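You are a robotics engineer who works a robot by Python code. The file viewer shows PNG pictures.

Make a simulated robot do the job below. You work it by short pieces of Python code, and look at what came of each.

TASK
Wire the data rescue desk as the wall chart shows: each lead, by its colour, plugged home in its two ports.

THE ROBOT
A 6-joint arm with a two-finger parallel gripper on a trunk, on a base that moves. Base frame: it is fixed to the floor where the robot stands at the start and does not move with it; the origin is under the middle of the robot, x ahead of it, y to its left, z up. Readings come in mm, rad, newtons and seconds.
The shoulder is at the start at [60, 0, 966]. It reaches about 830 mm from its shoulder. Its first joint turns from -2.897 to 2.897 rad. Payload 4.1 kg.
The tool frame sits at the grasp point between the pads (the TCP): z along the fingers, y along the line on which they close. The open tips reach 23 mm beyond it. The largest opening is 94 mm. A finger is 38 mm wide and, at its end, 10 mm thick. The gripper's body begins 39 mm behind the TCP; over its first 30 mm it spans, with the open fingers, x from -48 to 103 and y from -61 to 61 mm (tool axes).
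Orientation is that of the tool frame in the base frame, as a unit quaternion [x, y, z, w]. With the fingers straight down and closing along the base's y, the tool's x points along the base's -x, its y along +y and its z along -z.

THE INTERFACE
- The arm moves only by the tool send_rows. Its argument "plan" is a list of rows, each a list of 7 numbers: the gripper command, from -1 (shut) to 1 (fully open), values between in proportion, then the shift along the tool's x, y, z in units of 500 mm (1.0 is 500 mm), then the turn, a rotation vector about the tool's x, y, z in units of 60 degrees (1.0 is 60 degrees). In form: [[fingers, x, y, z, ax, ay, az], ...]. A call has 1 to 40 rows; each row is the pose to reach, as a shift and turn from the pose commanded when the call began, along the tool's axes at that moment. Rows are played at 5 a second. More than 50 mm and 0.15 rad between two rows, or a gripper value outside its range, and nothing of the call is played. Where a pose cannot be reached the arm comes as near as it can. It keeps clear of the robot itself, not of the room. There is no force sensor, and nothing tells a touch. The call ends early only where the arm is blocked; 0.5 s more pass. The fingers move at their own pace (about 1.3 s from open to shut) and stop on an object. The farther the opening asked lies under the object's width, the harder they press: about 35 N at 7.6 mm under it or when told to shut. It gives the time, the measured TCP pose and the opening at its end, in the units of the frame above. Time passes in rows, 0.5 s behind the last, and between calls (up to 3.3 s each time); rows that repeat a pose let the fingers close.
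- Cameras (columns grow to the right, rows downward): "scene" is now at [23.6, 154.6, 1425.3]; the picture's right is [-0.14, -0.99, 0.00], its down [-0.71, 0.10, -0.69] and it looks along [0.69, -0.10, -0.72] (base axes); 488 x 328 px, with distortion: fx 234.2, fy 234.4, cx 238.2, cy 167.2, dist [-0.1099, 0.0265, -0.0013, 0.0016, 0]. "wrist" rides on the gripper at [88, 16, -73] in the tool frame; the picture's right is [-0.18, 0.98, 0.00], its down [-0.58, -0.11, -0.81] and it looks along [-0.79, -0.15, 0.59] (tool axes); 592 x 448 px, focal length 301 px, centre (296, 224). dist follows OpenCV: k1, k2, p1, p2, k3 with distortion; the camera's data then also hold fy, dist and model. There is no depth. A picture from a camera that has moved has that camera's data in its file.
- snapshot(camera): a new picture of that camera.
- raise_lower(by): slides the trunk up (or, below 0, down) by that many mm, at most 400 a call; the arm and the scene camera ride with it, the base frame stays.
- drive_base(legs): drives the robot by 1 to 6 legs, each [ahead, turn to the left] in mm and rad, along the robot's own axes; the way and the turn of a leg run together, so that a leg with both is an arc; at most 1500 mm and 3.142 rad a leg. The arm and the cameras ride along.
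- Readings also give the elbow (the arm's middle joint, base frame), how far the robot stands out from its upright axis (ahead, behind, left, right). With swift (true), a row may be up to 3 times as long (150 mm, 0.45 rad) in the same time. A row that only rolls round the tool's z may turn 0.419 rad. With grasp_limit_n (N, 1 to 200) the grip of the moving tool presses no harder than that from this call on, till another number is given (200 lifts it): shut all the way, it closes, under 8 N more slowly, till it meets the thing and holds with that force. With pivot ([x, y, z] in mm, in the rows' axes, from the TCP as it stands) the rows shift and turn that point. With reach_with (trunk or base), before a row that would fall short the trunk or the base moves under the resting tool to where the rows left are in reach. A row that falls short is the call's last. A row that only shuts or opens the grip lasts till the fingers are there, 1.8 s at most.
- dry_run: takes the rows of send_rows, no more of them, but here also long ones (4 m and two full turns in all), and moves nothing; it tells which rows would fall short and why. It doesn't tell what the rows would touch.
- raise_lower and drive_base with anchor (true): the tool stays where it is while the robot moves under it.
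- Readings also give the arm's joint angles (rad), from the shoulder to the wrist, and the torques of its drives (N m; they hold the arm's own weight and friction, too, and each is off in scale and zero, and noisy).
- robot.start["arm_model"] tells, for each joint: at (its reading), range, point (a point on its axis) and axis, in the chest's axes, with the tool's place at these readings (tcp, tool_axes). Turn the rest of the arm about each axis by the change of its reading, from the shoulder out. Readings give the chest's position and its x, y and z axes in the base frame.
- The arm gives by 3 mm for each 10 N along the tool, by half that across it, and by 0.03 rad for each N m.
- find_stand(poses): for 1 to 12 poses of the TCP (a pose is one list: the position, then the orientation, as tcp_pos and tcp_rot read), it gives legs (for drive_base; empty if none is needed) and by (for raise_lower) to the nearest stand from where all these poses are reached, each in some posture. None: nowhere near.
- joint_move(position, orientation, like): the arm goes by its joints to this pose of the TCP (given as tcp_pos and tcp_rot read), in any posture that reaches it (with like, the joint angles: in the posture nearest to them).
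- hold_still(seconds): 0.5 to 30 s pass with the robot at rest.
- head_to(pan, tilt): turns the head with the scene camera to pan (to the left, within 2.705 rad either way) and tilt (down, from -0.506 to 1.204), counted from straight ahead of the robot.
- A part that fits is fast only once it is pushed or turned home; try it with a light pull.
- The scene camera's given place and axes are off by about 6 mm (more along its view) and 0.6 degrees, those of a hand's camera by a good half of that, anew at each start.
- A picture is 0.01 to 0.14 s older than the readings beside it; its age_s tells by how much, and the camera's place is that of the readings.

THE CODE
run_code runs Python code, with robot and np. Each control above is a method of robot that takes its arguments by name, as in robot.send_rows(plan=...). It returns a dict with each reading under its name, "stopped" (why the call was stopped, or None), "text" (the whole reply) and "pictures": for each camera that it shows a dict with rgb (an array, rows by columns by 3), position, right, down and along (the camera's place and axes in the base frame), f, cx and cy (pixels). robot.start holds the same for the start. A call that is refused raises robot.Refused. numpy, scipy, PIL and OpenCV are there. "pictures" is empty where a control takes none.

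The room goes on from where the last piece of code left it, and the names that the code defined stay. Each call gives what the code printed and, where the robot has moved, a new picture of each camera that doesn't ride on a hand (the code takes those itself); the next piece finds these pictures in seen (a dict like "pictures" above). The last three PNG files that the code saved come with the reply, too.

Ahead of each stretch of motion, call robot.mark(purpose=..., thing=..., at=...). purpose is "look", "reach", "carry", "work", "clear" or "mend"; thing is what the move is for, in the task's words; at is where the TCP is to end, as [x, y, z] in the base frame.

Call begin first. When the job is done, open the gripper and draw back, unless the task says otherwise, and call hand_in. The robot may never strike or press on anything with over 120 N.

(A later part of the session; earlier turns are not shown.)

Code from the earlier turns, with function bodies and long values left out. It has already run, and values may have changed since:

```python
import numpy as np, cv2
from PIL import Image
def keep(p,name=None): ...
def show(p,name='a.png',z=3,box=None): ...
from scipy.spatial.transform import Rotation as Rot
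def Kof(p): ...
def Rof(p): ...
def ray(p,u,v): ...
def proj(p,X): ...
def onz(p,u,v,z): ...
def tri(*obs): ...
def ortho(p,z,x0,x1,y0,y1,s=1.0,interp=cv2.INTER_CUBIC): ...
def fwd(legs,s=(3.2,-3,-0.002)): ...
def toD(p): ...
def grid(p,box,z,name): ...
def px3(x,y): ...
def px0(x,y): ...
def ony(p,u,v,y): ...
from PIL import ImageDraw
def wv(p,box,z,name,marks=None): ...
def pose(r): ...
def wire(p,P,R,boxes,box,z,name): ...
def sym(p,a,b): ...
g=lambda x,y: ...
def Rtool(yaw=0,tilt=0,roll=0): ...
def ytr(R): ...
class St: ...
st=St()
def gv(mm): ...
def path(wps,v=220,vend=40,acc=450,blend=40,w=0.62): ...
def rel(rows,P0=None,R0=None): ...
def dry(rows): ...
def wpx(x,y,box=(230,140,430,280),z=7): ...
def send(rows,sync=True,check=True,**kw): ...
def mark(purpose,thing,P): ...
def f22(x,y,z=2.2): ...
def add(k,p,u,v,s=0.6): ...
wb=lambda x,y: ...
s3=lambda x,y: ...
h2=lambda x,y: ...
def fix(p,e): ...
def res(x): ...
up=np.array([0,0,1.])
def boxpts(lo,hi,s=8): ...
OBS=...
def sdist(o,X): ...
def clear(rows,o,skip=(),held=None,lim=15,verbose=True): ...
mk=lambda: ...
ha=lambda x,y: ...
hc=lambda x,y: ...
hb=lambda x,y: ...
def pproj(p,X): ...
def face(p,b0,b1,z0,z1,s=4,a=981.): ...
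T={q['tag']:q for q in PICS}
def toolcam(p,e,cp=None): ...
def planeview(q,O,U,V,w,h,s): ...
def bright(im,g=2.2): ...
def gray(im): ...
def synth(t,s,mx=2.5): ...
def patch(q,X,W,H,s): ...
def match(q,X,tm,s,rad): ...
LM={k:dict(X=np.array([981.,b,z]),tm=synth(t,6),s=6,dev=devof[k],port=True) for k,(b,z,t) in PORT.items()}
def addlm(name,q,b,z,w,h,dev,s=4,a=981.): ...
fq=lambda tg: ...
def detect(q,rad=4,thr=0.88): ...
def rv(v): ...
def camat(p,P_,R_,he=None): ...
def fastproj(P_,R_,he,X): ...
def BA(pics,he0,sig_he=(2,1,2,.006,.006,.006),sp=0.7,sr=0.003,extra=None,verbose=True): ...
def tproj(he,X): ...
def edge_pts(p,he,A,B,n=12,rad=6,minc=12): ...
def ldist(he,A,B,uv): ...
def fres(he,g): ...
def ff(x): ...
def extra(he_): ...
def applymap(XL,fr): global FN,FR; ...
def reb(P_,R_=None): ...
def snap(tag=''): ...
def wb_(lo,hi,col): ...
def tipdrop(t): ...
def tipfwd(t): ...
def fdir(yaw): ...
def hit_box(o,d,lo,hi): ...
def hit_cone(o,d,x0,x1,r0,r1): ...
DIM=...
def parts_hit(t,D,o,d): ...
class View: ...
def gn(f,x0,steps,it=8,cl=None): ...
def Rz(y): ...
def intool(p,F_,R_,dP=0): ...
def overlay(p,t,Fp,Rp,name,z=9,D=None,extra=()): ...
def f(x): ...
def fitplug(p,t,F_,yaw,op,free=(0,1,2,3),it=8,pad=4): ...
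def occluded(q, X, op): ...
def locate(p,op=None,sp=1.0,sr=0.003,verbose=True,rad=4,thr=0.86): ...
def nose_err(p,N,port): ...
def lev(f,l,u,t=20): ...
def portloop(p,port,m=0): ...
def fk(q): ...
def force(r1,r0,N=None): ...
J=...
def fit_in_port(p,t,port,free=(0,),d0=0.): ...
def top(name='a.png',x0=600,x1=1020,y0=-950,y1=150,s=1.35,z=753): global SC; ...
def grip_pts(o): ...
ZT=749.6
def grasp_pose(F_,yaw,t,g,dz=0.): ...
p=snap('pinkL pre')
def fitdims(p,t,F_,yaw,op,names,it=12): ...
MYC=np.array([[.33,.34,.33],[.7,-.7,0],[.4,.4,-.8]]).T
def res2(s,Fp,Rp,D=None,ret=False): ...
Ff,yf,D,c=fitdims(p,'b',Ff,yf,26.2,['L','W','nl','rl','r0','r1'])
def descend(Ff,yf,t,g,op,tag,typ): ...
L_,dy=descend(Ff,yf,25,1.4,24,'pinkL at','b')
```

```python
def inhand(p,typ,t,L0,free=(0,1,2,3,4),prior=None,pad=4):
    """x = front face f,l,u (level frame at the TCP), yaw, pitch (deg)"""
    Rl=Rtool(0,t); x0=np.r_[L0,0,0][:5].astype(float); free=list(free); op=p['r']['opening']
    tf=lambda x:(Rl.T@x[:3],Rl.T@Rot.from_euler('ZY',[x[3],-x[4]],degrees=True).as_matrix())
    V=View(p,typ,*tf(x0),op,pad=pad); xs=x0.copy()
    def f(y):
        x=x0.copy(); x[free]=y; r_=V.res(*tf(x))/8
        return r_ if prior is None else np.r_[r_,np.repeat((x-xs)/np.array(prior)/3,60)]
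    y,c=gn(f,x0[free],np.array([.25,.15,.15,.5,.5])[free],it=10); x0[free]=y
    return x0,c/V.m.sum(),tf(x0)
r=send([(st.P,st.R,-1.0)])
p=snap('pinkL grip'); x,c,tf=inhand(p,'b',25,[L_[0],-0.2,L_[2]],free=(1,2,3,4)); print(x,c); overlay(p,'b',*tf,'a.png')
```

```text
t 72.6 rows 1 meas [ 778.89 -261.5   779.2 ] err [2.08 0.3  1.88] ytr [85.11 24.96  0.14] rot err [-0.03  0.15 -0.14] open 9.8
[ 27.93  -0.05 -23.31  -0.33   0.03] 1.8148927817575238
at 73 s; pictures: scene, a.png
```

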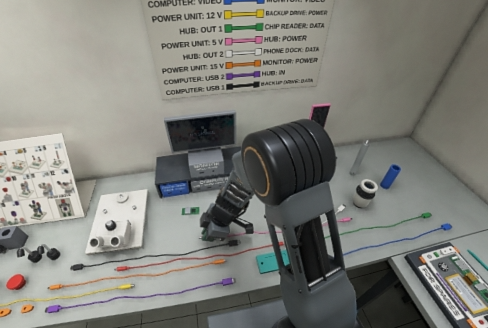

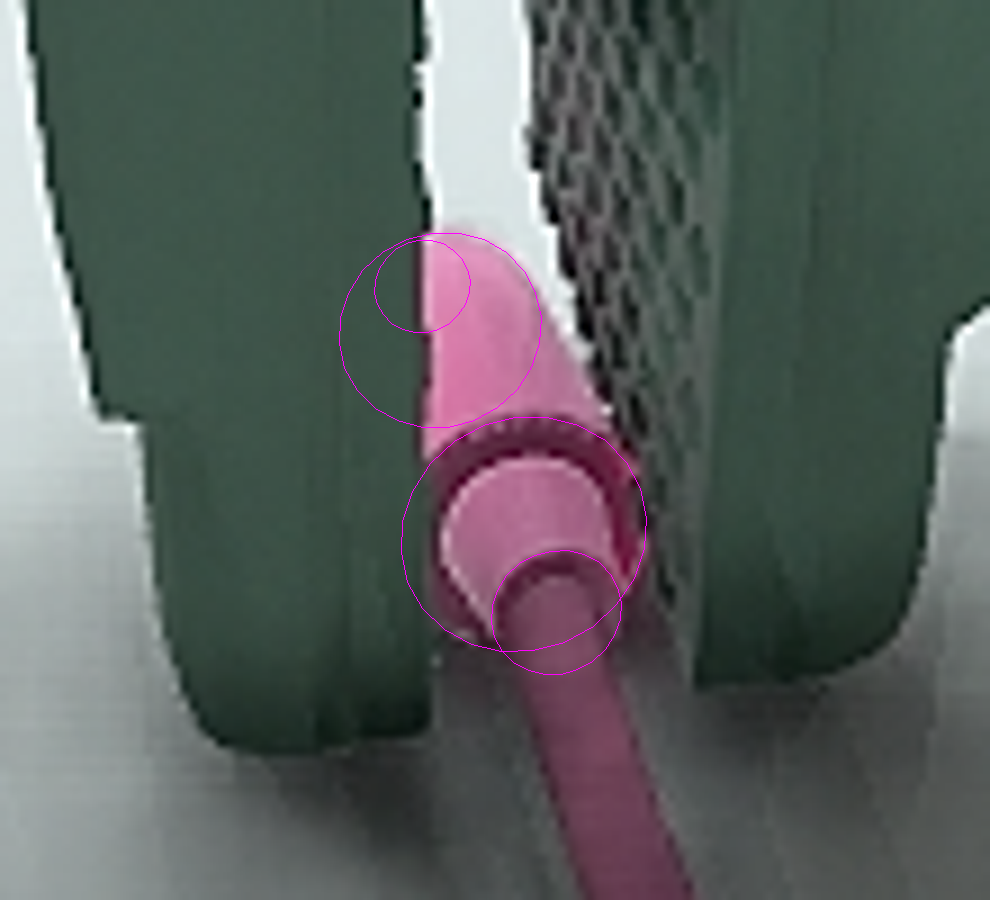

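```python
class Job: pass
def startjob(name,typ,t,x,port):
    global J
    J=Job(); J.name=name; J.typ=typ; J.t=t; J.x=np.array(x,float); J.port=port; J.R=Rtool(0,t)
OFF=np.array([0.3,0.6,0.5])   # true minus commanded, from the last location
def prepose(gap=6):
    X=LM[J.port]['X']; return np.array([X[0]-J.x[0]-DIM[J.typ]['nl']-gap,X[1]-J.x[1],X[2]-J.x[2]])-OFF
def plugtf(x,t): Rl=Rtool(0,t); return Rl.T@x[:3],Rl.T@Rot.from_euler('ZY',[x[3],-x[4]],degrees=True).as_matrix()
def look(tag,sp=1.5,sr=0.003,rad=5,refit=True,img=True):
    p=snap(tag); e=locate(p,sp=sp,sr=sr,rad=rad)
    if refit:
        x,c,tf=inhand(p,J.typ,J.t,J.x,free=(1,2,3,4)); print('in hand',x,'c %.2f'%c); J.xn=x
    Ft,Rt_=plugtf(J.x,J.t); J.N=Ft+Rt_[:,0]*DIM[J.typ]['nl']
    J.err,sd=nose_err(p,J.N,J.port); print('nose-port',J.err,'+-',sd,'body gap %.2f'%(DIM[J.typ]['nl']-J.err[0]),'ytr',ytr(p['Rt']))
    if img: overlay(p,J.typ,Ft,Rt_,'a.png',extra=[portloop(p,J.port)])
    return p
startjob('pink','b',25,[28.3,-0.15,-23.4,0,0],'5V')
Ppi=prepose(); P0_=st.P.copy()
rows=path([(P0_+up*60,st.R,-1),(np.array([860,-380,880.]),Rtool(50,25),-1),(Ppi+[-35,25,40],Rtool(5,25),-1),(Ppi+[-14,0,4],J.R,-1),(Ppi,J.R,-1)],v=190,vend=20,blend=45)
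clear(rows,10,lim=12)
mark('carry','pink lead to POWER UNIT: 5 V',Ppi+[14,0,0])
r=send(rows); J.r0=r
p=look('5V pre'); wv(p,(0,0,592,448),2,'b.png')
```

```text
near: {('fing', 'table'): (4.0, 1)}
t 76.4 rows 17 meas [ 936.24 -557.57  795.2 ] err [1.62 0.55 1.04] ytr [-0.07 25.24  0.39] rot err [ 0.39 -0.24 -0.07] open 9.9
located 5V pre 18 rms 0.09 dev [ 0.4  -0.08  0.78] [ 0.22 -0.2   0.  ]
in hand [ 28.3    0.37 -23.05   0.59   0.6 ] c 0.88
nose-port [-5.82 -0.59  0.4 ] +- [0.07 0.05 0.04] body gap 13.42 ytr [ 0.   25.2   0.22]
at 76 s; pictures: scene, a.png, b.png
```

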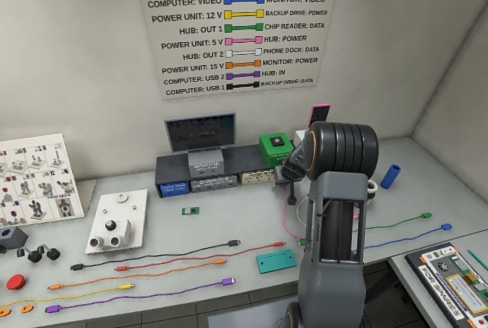

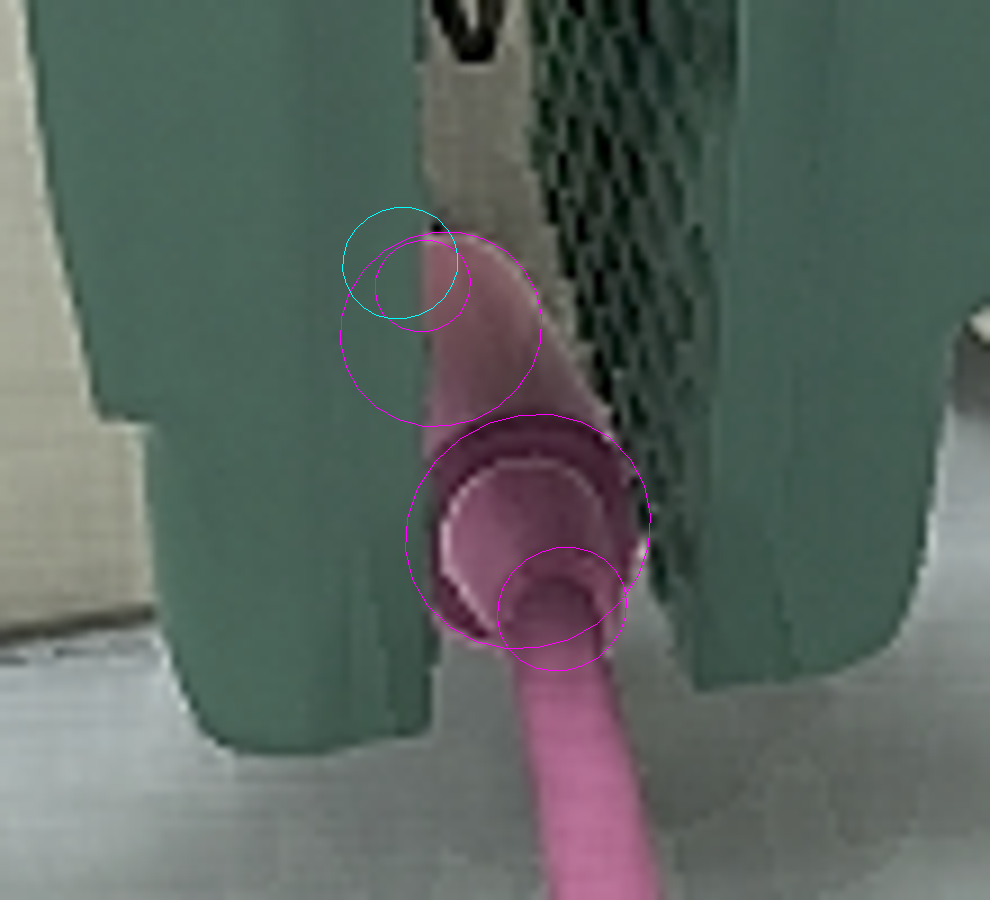

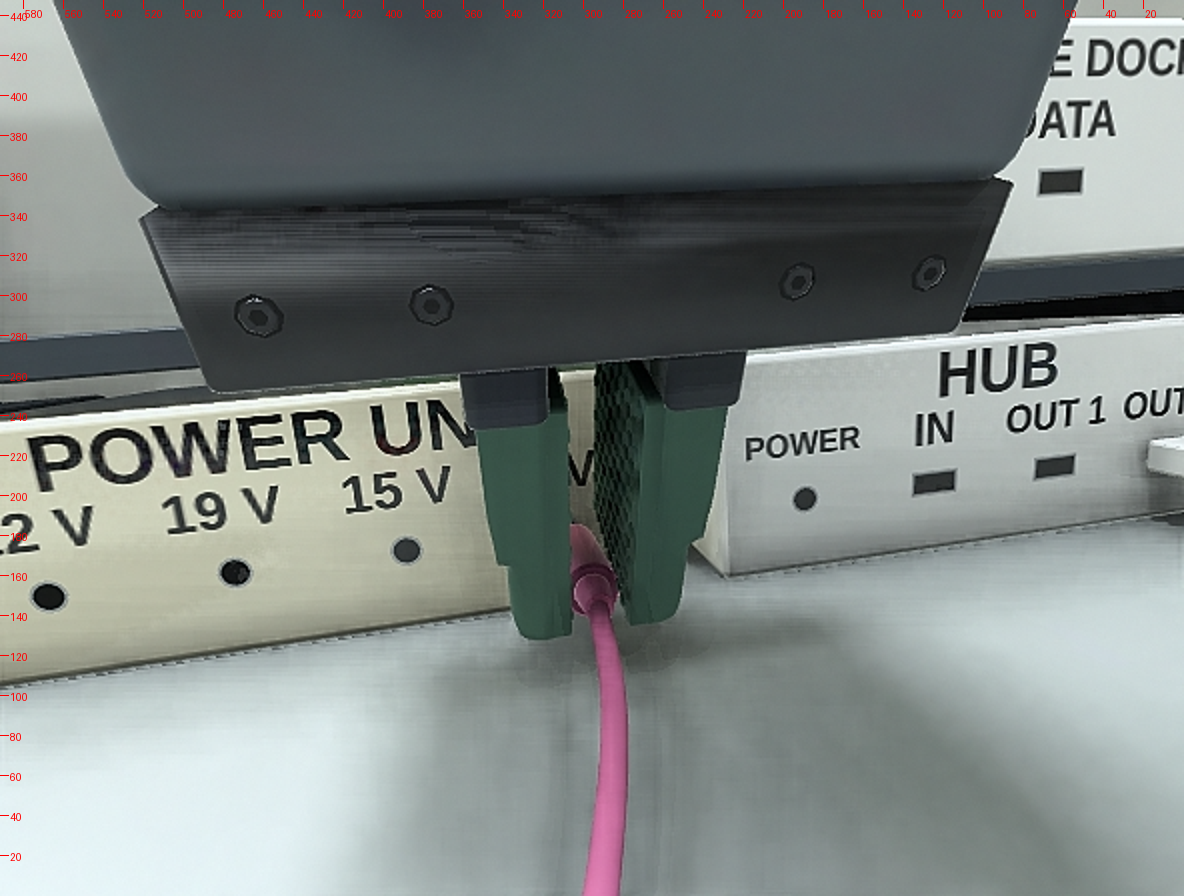

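```python
def align(db=0,dz=0):
    J.Pal=st.P-[0,J.err[1]-db,J.err[2]-dz]; J.at=st.P[0]-J.err[0]
def push(depth,first=False,v=14):
    tgt=np.array([J.at+depth,J.Pal[1],J.Pal[2]])
    wps=[(np.array([min(st.P[0]+2.5,J.at-2),J.Pal[1],J.Pal[2]]),J.R,-1)] if first else []
    r=send(path(wps+[(tgt,J.R,-1)],v=v,vend=8,blend=1.5)); J.F=force(r,J.r0); print('cmd depth',depth,'F',J.F); return r
align(db=-0.15)
mark('work','pink plug into POWER UNIT: 5 V',[J.at+7.6,J.Pal[1],J.Pal[2]])
r=push(6.5,True); p=look('5V in1',sp=5,sr=0.008,rad=7,refit=False)
```

```text
t 77.6 rows 5 meas [ 944.62 -557.79  794.7 ] err [-2.32 -0.11  0.94] ytr [-0.2  24.53  0.41] rot err [ 0.41  0.47 -0.2 ] open 9.9
cmd depth 6.5 F [10.79  0.24 -2.28]
located 5V in1 15 rms 0.10 dev [-4.56 -0.23  1.23] [0.31 0.24 0.01]
nose-port [ 1.36 -0.26  0.18] +- [0.08 0.05 0.04] body gap 6.24 ytr [ 0.01 24.76  0.31]
at 78 s; pictures: scene, a.png
```

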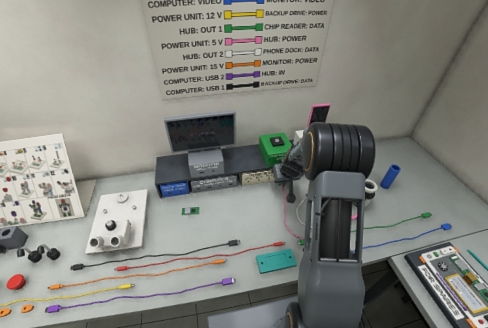

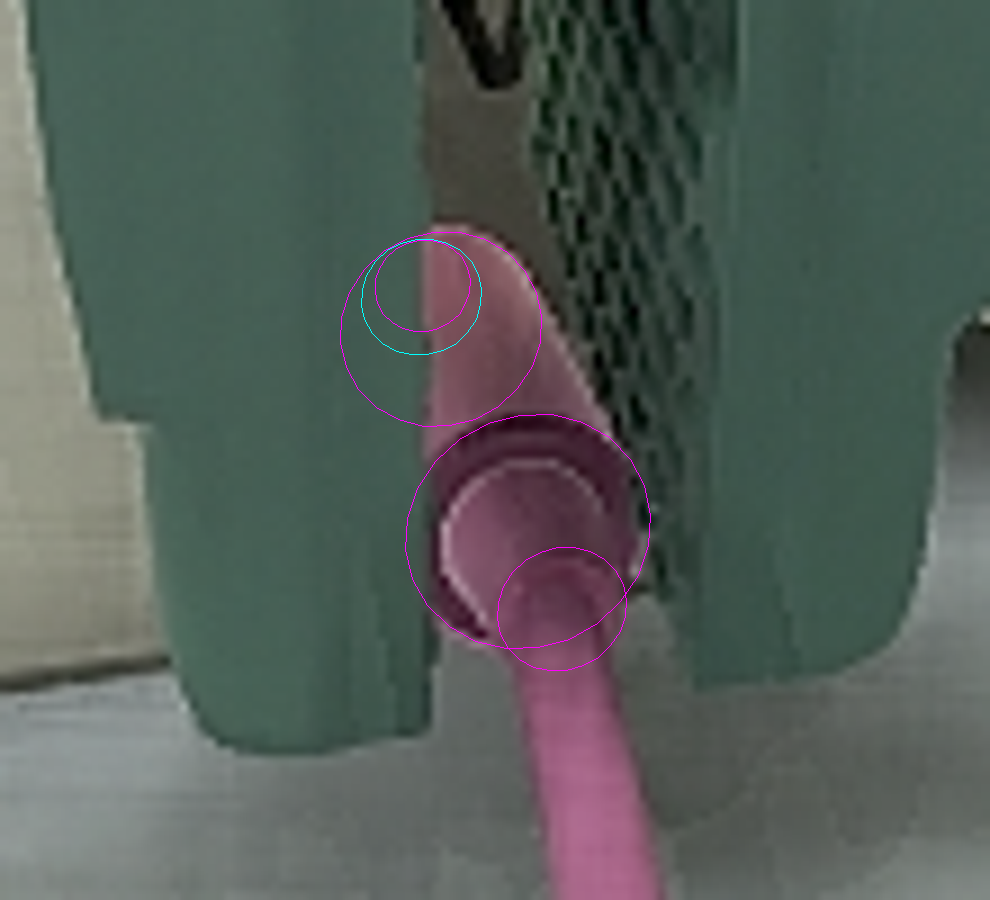

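```python
r=push(10.5); p=look('5V in2',sp=6,sr=0.008,rad=8,refit=False)
```

```text
t 78.2 rows 2 meas [ 948.77 -557.1   795.5 ] err [-2.17  0.59  1.74] ytr [-0.2  24.53  0.41] rot err [ 0.41  0.47 -0.2 ] open 9.8
cmd depth 10.5 F [10.73  0.02 -1.49]
located 5V in2 14 rms 0.10 dev [-4.12 -0.16  1.25] [0.32 0.25 0.01]
nose-port [ 5.79 -0.18  0.18] +- [0.1  0.05 0.05] body gap 1.81 ytr [ 0.01 24.75  0.32]
at 78 s; pictures: scene, a.png
```

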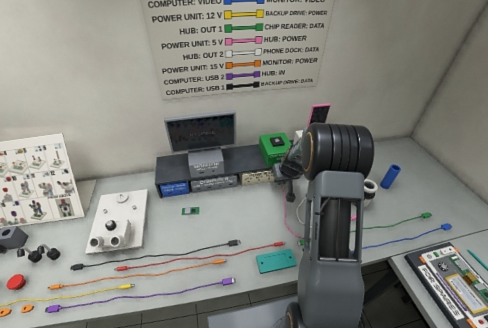

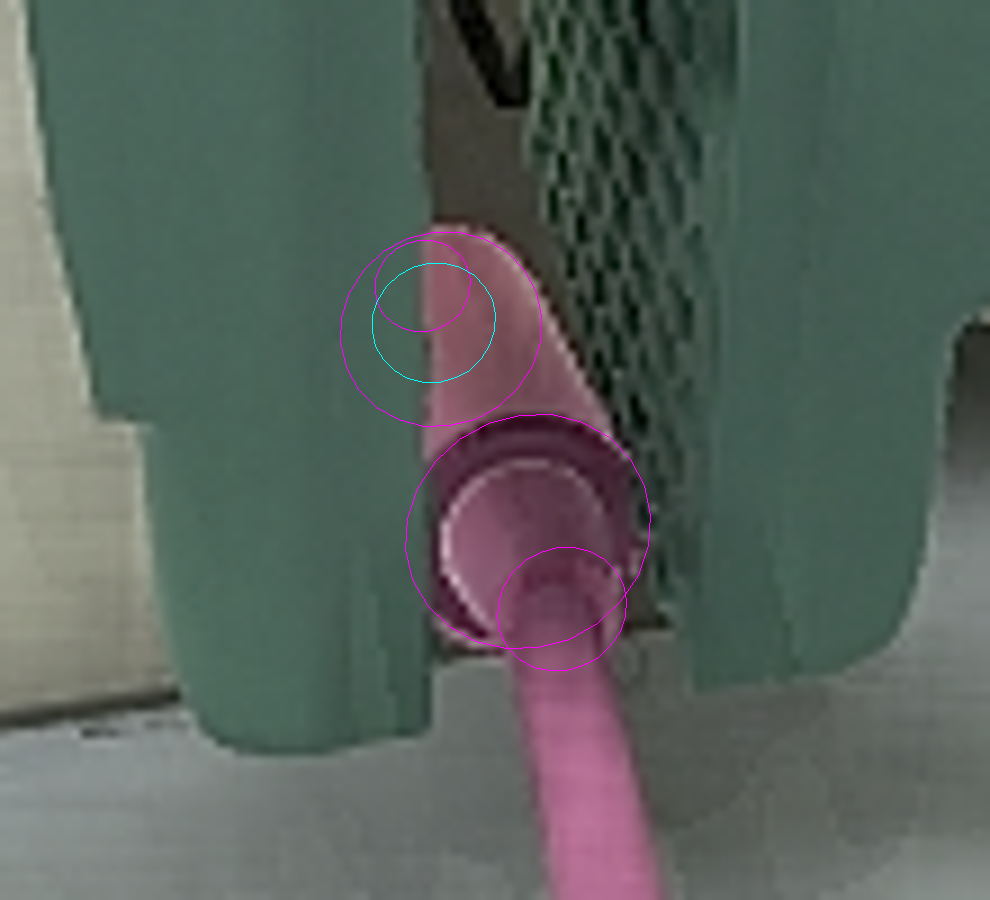

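```python
r=push(16); p=look('5V in3',sp=8,sr=0.008,rad=9,refit=False); print(p['Pt'])
```

```text
t 78.8 rows 2 meas [ 949.24 -556.95  795.3 ] err [-7.2   0.74  1.54] ytr [-0.1  23.71  0.53] rot err [ 0.53  1.29 -0.1 ] open 9.8
cmd depth 16 F [23.3  -0.37 -5.53]
located 5V in3 14 rms 0.10 dev [-9.17  0.03  1.01] [ 0.38  0.84 -0.04]
nose-port [ 6.    0.   -0.41] +- [0.1  0.05 0.05] body gap 1.60 ytr [-0.04 24.16  0.38]
[ 947.27 -557.65  794.78]
at 79 s; pictures: scene, a.png
```

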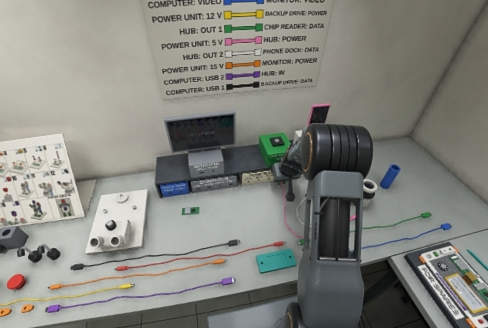

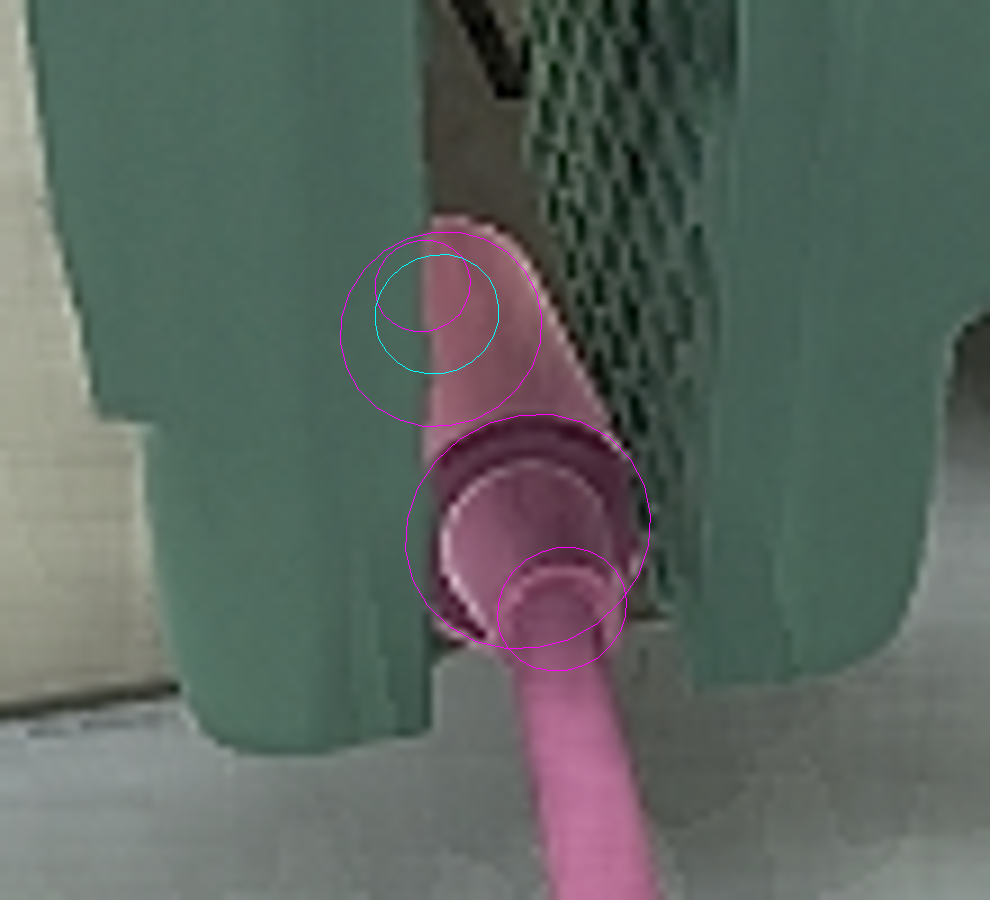

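```python
def pull(p_home,p_pre,d=1.7):
    a=p_home['Pt'][0]-p_pre['e'][0]-d
    r=send(path([(np.array([a,st.P[1],st.P[2]]),st.R,-1)],v=35,vend=10)); F_=force(r,J.r0)
    p=snap(J.port+' pull'); locate(p,sp=3,sr=0.006); print('pull F',F_,'moved back %.2f'%(p_home['Pt'][0]-p['Pt'][0])); return F_[0],p_home['Pt'][0]-p['Pt'][0]
def release(op,back=(-14,0,42),label=None):
    mark('clear',label or (J.name+' lead'),st.P+back)
    r=send([(st.P,st.R,gv(op))])
    r=send(path([(st.P+back,st.R,gv(op))],v=130,vend=60))
    p=snap(J.port+' out'); locate(p); o=fit_in_port(p,J.typ,J.port,free=(0,1),d0=-1); print('seat',o[:3])
    overlay(p,J.typ,*intool(dict(p,Pc=p['Pt'],Rc=p['Rt']),LM[J.port]['X'],np.eye(3)),'a.png'); return p
f_,mv=pull(p,T['5V pre'])
if mv<0.9:
    p=release(24); wv(p,(0,0,592,448),2,'b.png'); top('c.png')
```

```text
t 79.5 rows 2 meas [ 947.48 -556.55  793.7 ] err [ 2.31  1.13 -0.06] ytr [-0.12 25.09  0.18] rot err [ 0.18 -0.09 -0.12] open 9.7
located 5V pull 14 rms 0.10 dev [1.52 0.22 0.37] [ 0.12 -0.15 -0.06]
pull F [-5.17  0.6   2.56] moved back 0.57
t 80.5 rows 1 meas [ 946.2  -558.12  794.5 ] err [ 1.03 -0.44  0.74] ytr [-0.25 25.18  0.08] rot err [ 0.08 -0.18 -0.25] open 23.8
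t 81.6 rows 3 meas [ 930.34 -556.6   835.5 ] err [-0.83  1.08 -0.26] ytr [-0.23 25.2   0.19] rot err [ 0.19 -0.2  -0.23] open 23.8
located 5V out 19 rms 0.09 dev [-1.23  0.31  0.87] [ 0.14 -0.11 -0.11]
seat (array([-1.61,  0.3 ,  0.  ]), np.float64(0.0), np.float64(0.9778219704512358))
at 82 s; pictures: scene, a.png, b.png, c.png
```

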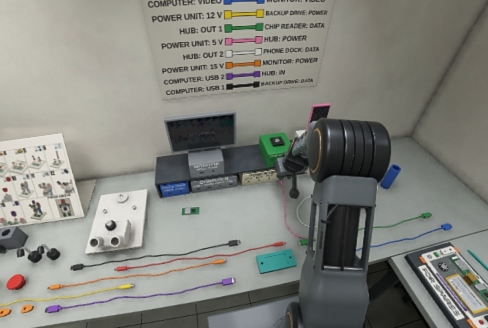

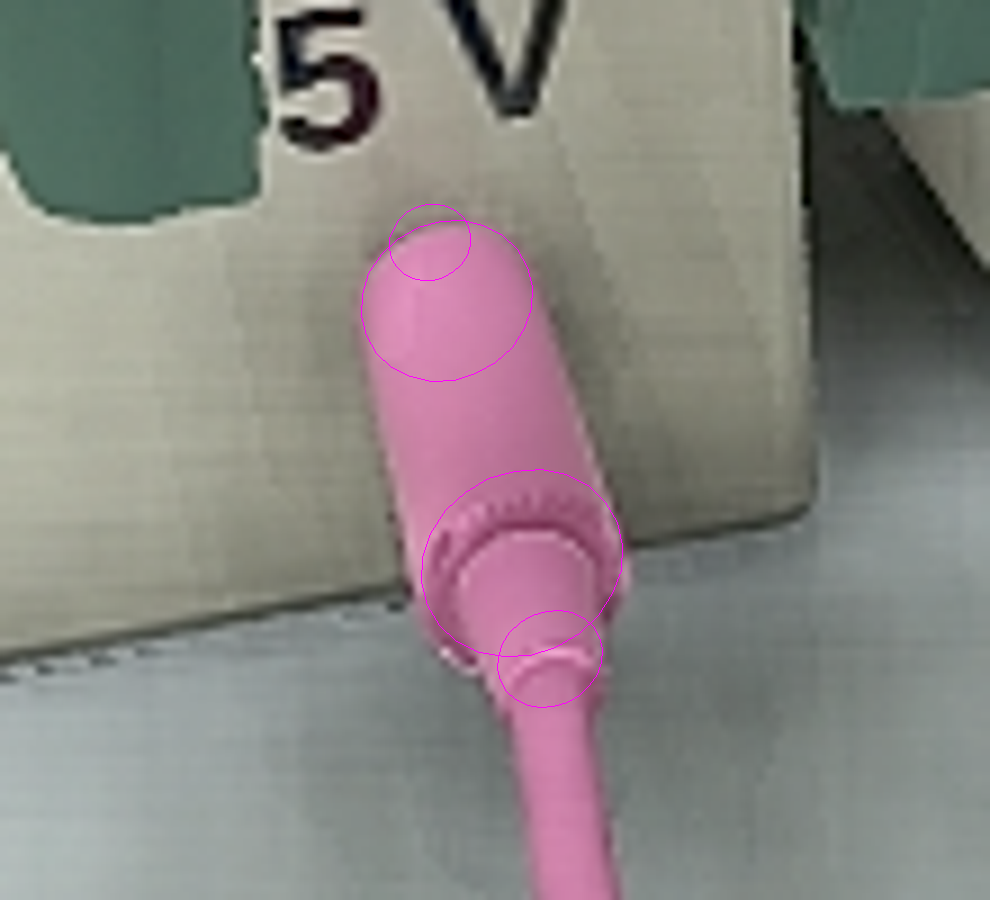

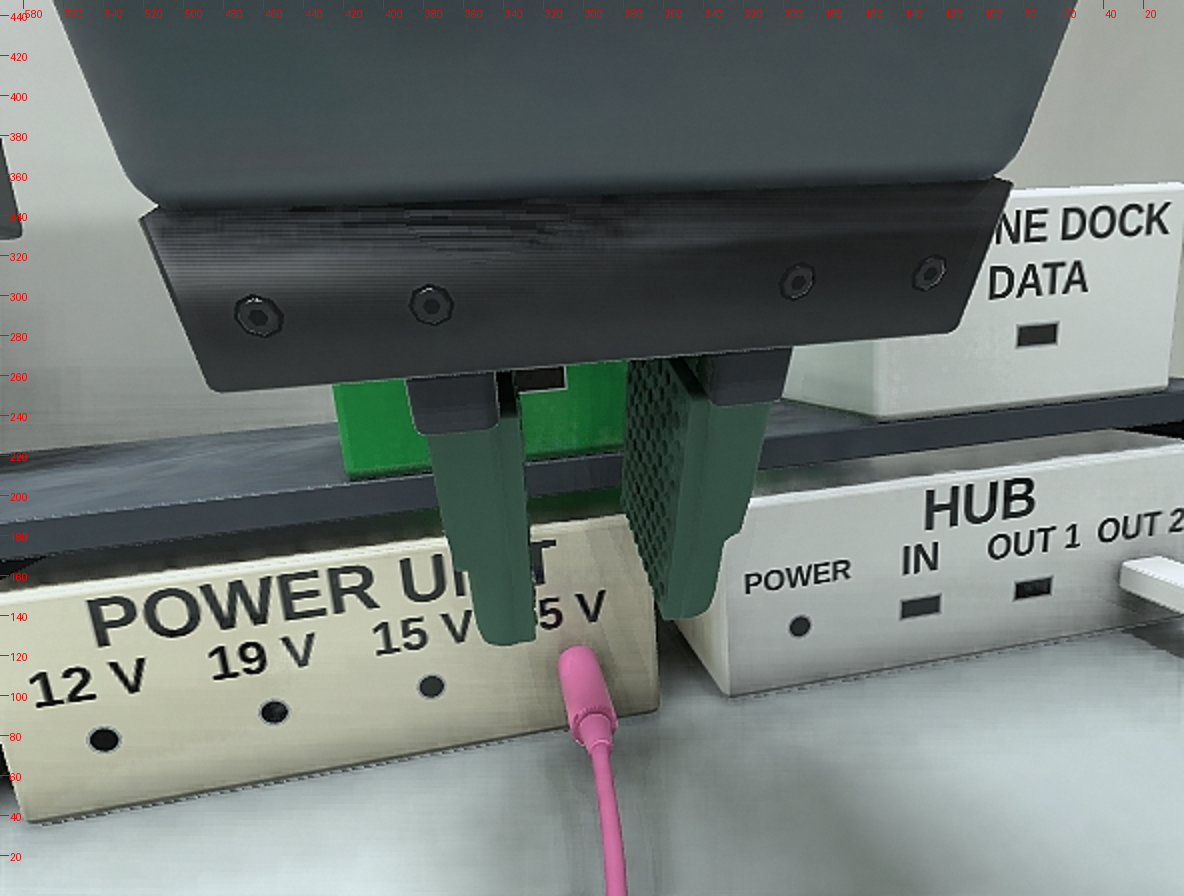

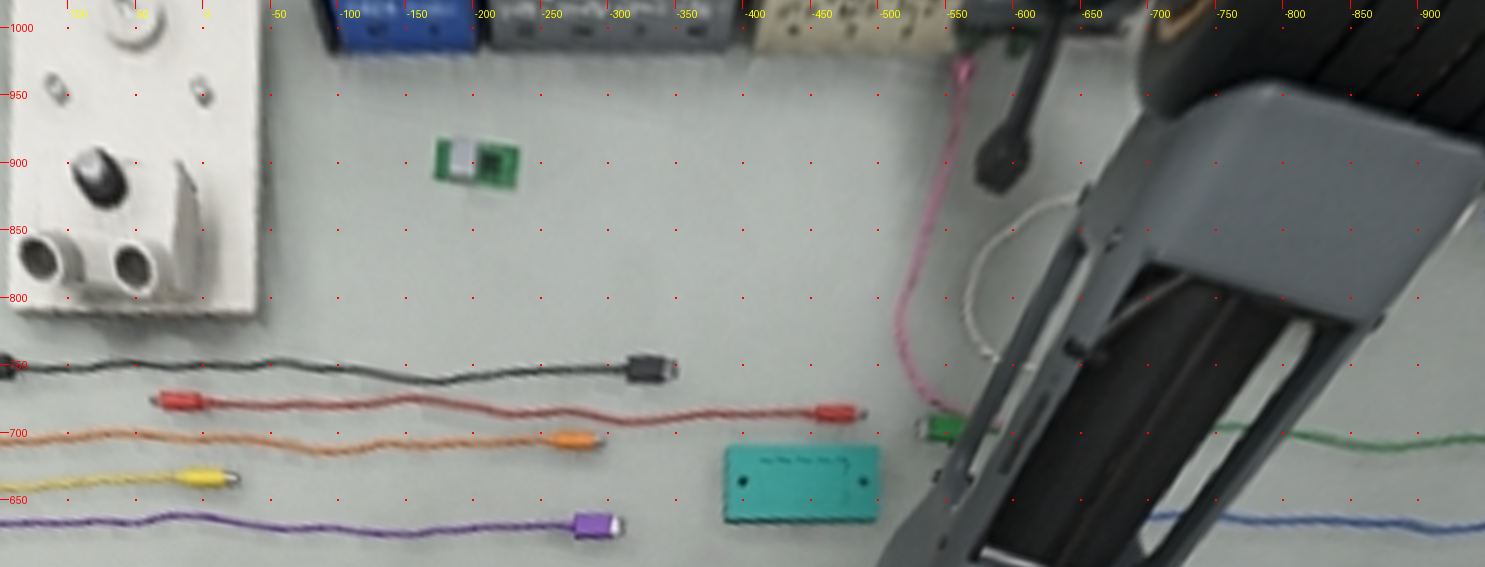

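```python
def fit_in_port(p,t,port,free=None,d0=-0.5):
    X=LM[port]['X']; tf=lambda x:(p['Rt'].T@(X+[x[0],x[1],0]-p['Pt']),p['Rt'].T@Rot.from_euler('ZY',[x[2],-x[3]],degrees=True).as_matrix())
    x=np.array([d0,0.3,0,1.]); V=View(p,t,*tf(x),p['r']['opening']); x,c=gn(lambda x:V.res(*tf(x))/8,x,[.25,.15,.5,.5],it=10)
    return 'gap %.2f lat %.2f'%(-x[0],x[1]),'yaw %.1f pitch %.1f'%(x[2],x[3]),'c %.2f'%(c/V.m.sum()),tf(x)
print(fit_in_port(T['5V out'],'b','5V')[:3],fit_in_port(T['OUT2 out'],'u','OUT2')[:3],fit_in_port(T['OUT2 out2'],'u','OUT2')[:3])
Pq=np.array([735,-678,832.]); Rq=Rtool(-82,22)
rows=path([(np.array([890,-570,870.]),Rtool(-15,25),gv(26)),(np.array([760,-655,865.]),Rtool(-75,23),gv(26)),(Pq,Rq,gv(26))],blend=50)
clear(rows,26,lim=20)
mark('reach','pink lead, second plug',[742,-718,778])
r=send(rows)
p=snap('pinkR pre'); wv(p,(0,0,592,448),2.2,'b.png')
def wtop(p,c,name='a.png',w=70,s=7,z=None):
    z=ZT+6 if z is None else z; x0,x1,y0,y1=c[0]-w,c[0]+w,c[1]-w,c[1]+w
    im=Image.fromarray(planeview(p['c'],(x1,y1,z),(0,-1,0),(-1,0,0),2*w,2*w,s)); d=ImageDraw.Draw(im); stp=10 if w<100 else 20
    for a in range(int(x0//stp+1)*stp,int(x1),stp): y=(x1-a)*s; d.line([0,y,8,y],fill=(255,0,0)); d.text((10,y-5),str(a),fill=(255,0,0))
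    for b in range(int(y0//stp+1)*stp,int(y1),stp): x=(y1-b)*s; d.line([x,0,x,8],fill=(255,0,0)); d.text((x+2,8),str(b),fill=(255,0,0))
    im.save(name)
wtop(p,(760,-740))
```

```text
('gap 0.68 lat -0.07', 'yaw -0.7 pitch 2.8', 'c 0.83') ('gap 2.11 lat 0.46', 'yaw 0.1 pitch -0.3', 'c 0.63') ('gap 1.06 lat 0.42', 'yaw -0.3 pitch -0.3', 'c 0.69')
near: {}
t 84.9 rows 14 meas [ 736.34 -676.72  833.3 ] err [1.34 1.28 1.3 ] ytr [-82.04  22.09   0.18] rot err [-0.06 -0.19 -0.04] open 25.7
at 85 s; pictures: scene, b.png, a.png
```

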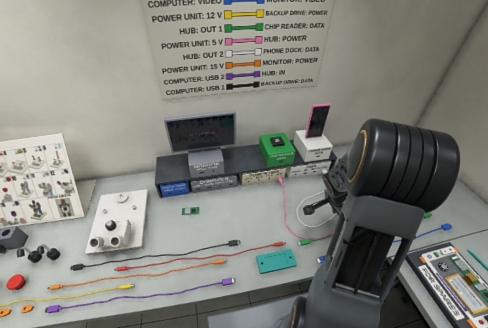

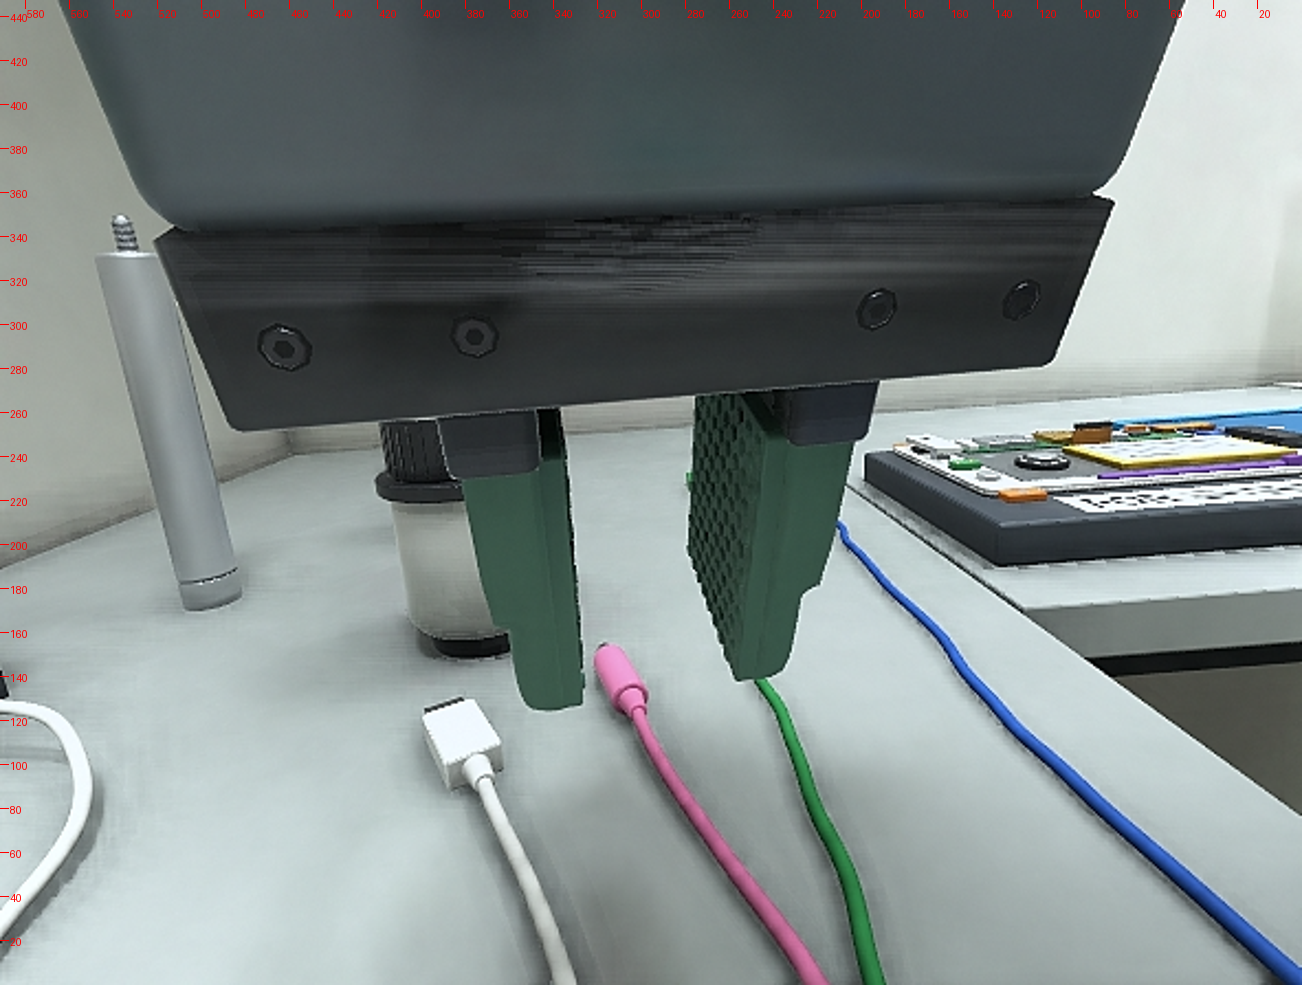

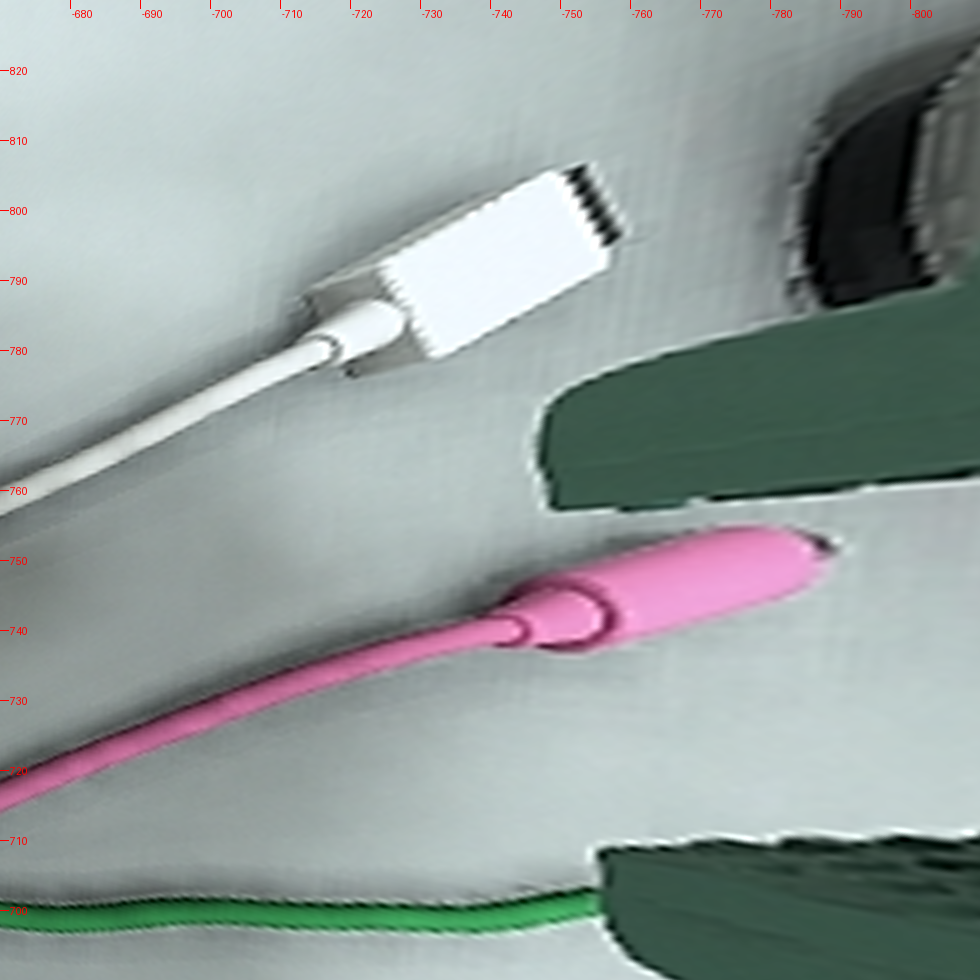

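```python
OBS['lens']=('cyl',805,-814,32,848)
Ff,yf,c=fitplug(p,'b',[749,-777,ZT+5.55],-76,25.7,free=(0,1,3)); print(Ff,yf,c)
overlay(p,'b',*intool(p,Ff,Rz(yf)),'b.png')
Pg,Rg=grasp_pose(Ff,yf,25,1.4); clear(path([(Pg+up*14,Rg,0),(Pg,Rg,0)]),24,lim=20)
if c<1.2: L_,dy=descend(Ff,yf,25,1.2,24,'pinkR at','b')
```

```text
[ 749.21 -776.74  755.15] -75.01697284049554 0.6429297656084664
near: {('fing', 'table'): (-0.7, 5)}
t 86.6 rows 7 meas [ 741.37 -749.37  779.5 ] err [-0.7   0.71  2.18] ytr [-74.9   24.92  -0.1 ] rot err [0.05 0.12 0.12] open 23.7
F [ 0.76  1.61 -0.22]
in hand f,l,u [ 26.9    1.29 -22.84] g 0.51 u0 -23.07 dyaw -0.09 cost 0.71
at 87 s; pictures: scene, b.png, a.png
```

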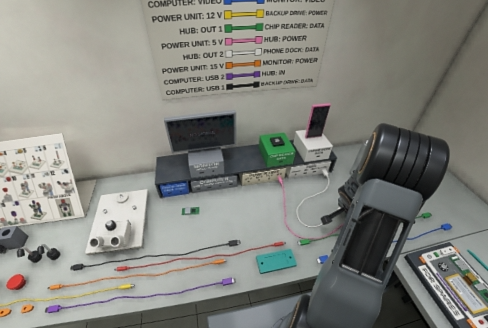

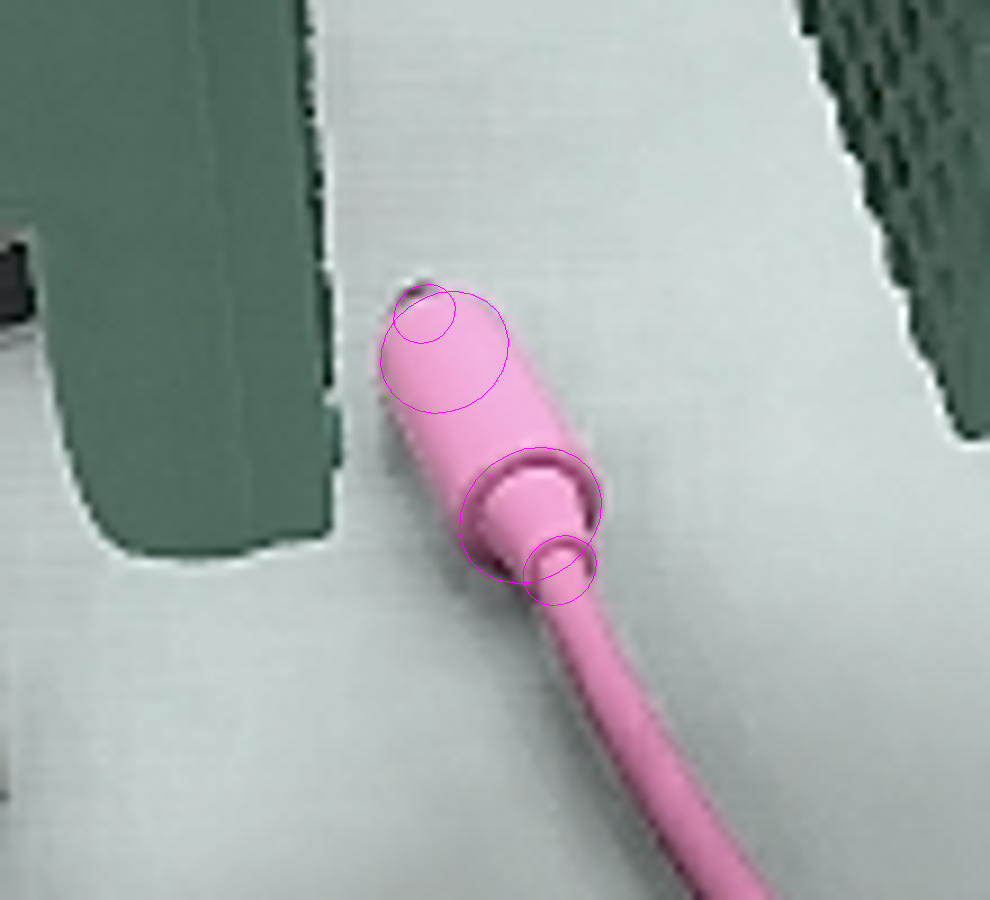

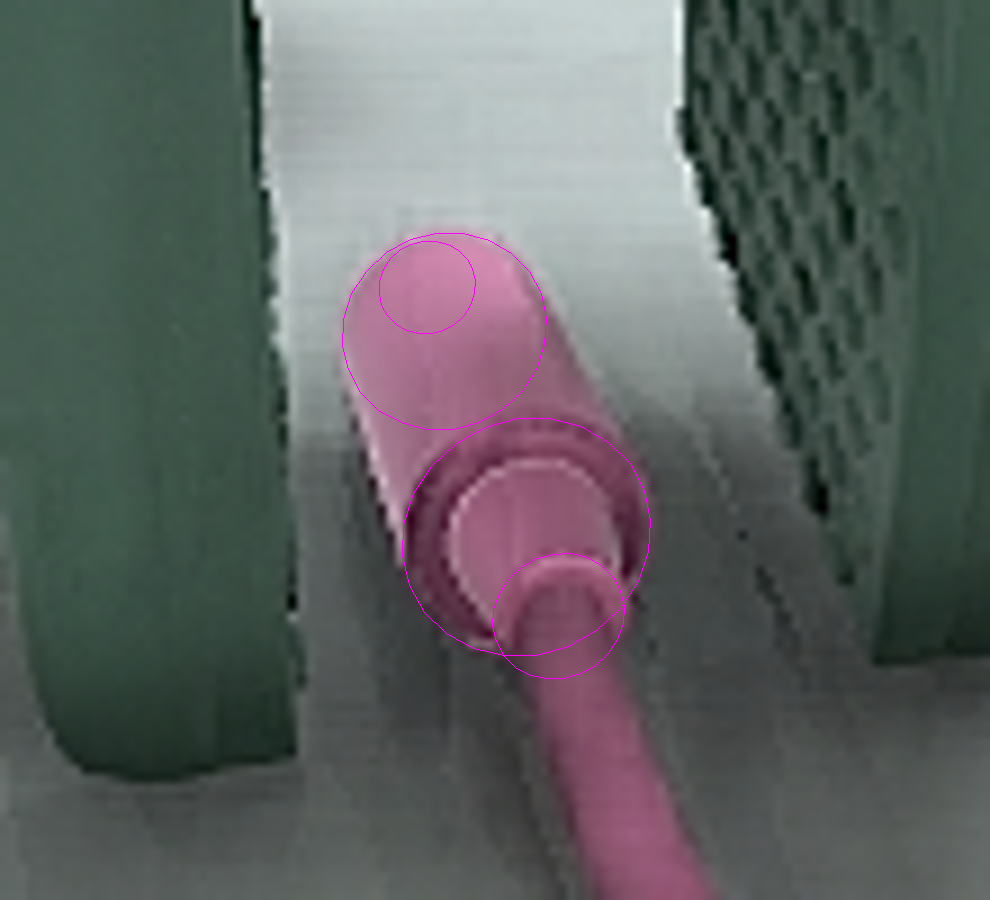

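```python
def grip(typ,t,L_,tag,dz=-0.6,u=None):
    r0=st.r; Pn=st.P+Rz(ytr(st.R)[0])@np.array([0,np.clip(L_[1],-2,2),dz])
    r=send([(Pn,st.R,-1.0)]); print('F',force(r,r0))
    p=snap(tag); x,c,tf=inhand(p,typ,t,[L_[0]+1,-0.1,L_[2]-.3],free=(1,2,3,4)); print('fit',x,'c %.2f'%c); overlay(p,typ,*tf,'a.png'); return x
x=grip('b',25,L_,'pinkR grip')
wv(T['pinkR grip'],(240,100,380,230),7,'b.png'); wv(T['pinkL grip'],(240,100,380,230),7,'c.png')
```

```text
t 87.3 rows 1 meas [ 745.53 -747.73  777.7 ] err [2.21 2.01 0.98] ytr [-74.87  24.86  -0.  ] rot err [0.13 0.04 0.14] open 10.4
F [-3.45 -1.06 -1.07]
fit [ 27.9   -0.25 -23.46  -0.72  -0.96] c 0.89
at 87 s; pictures: scene, a.png, b.png, c.png
```

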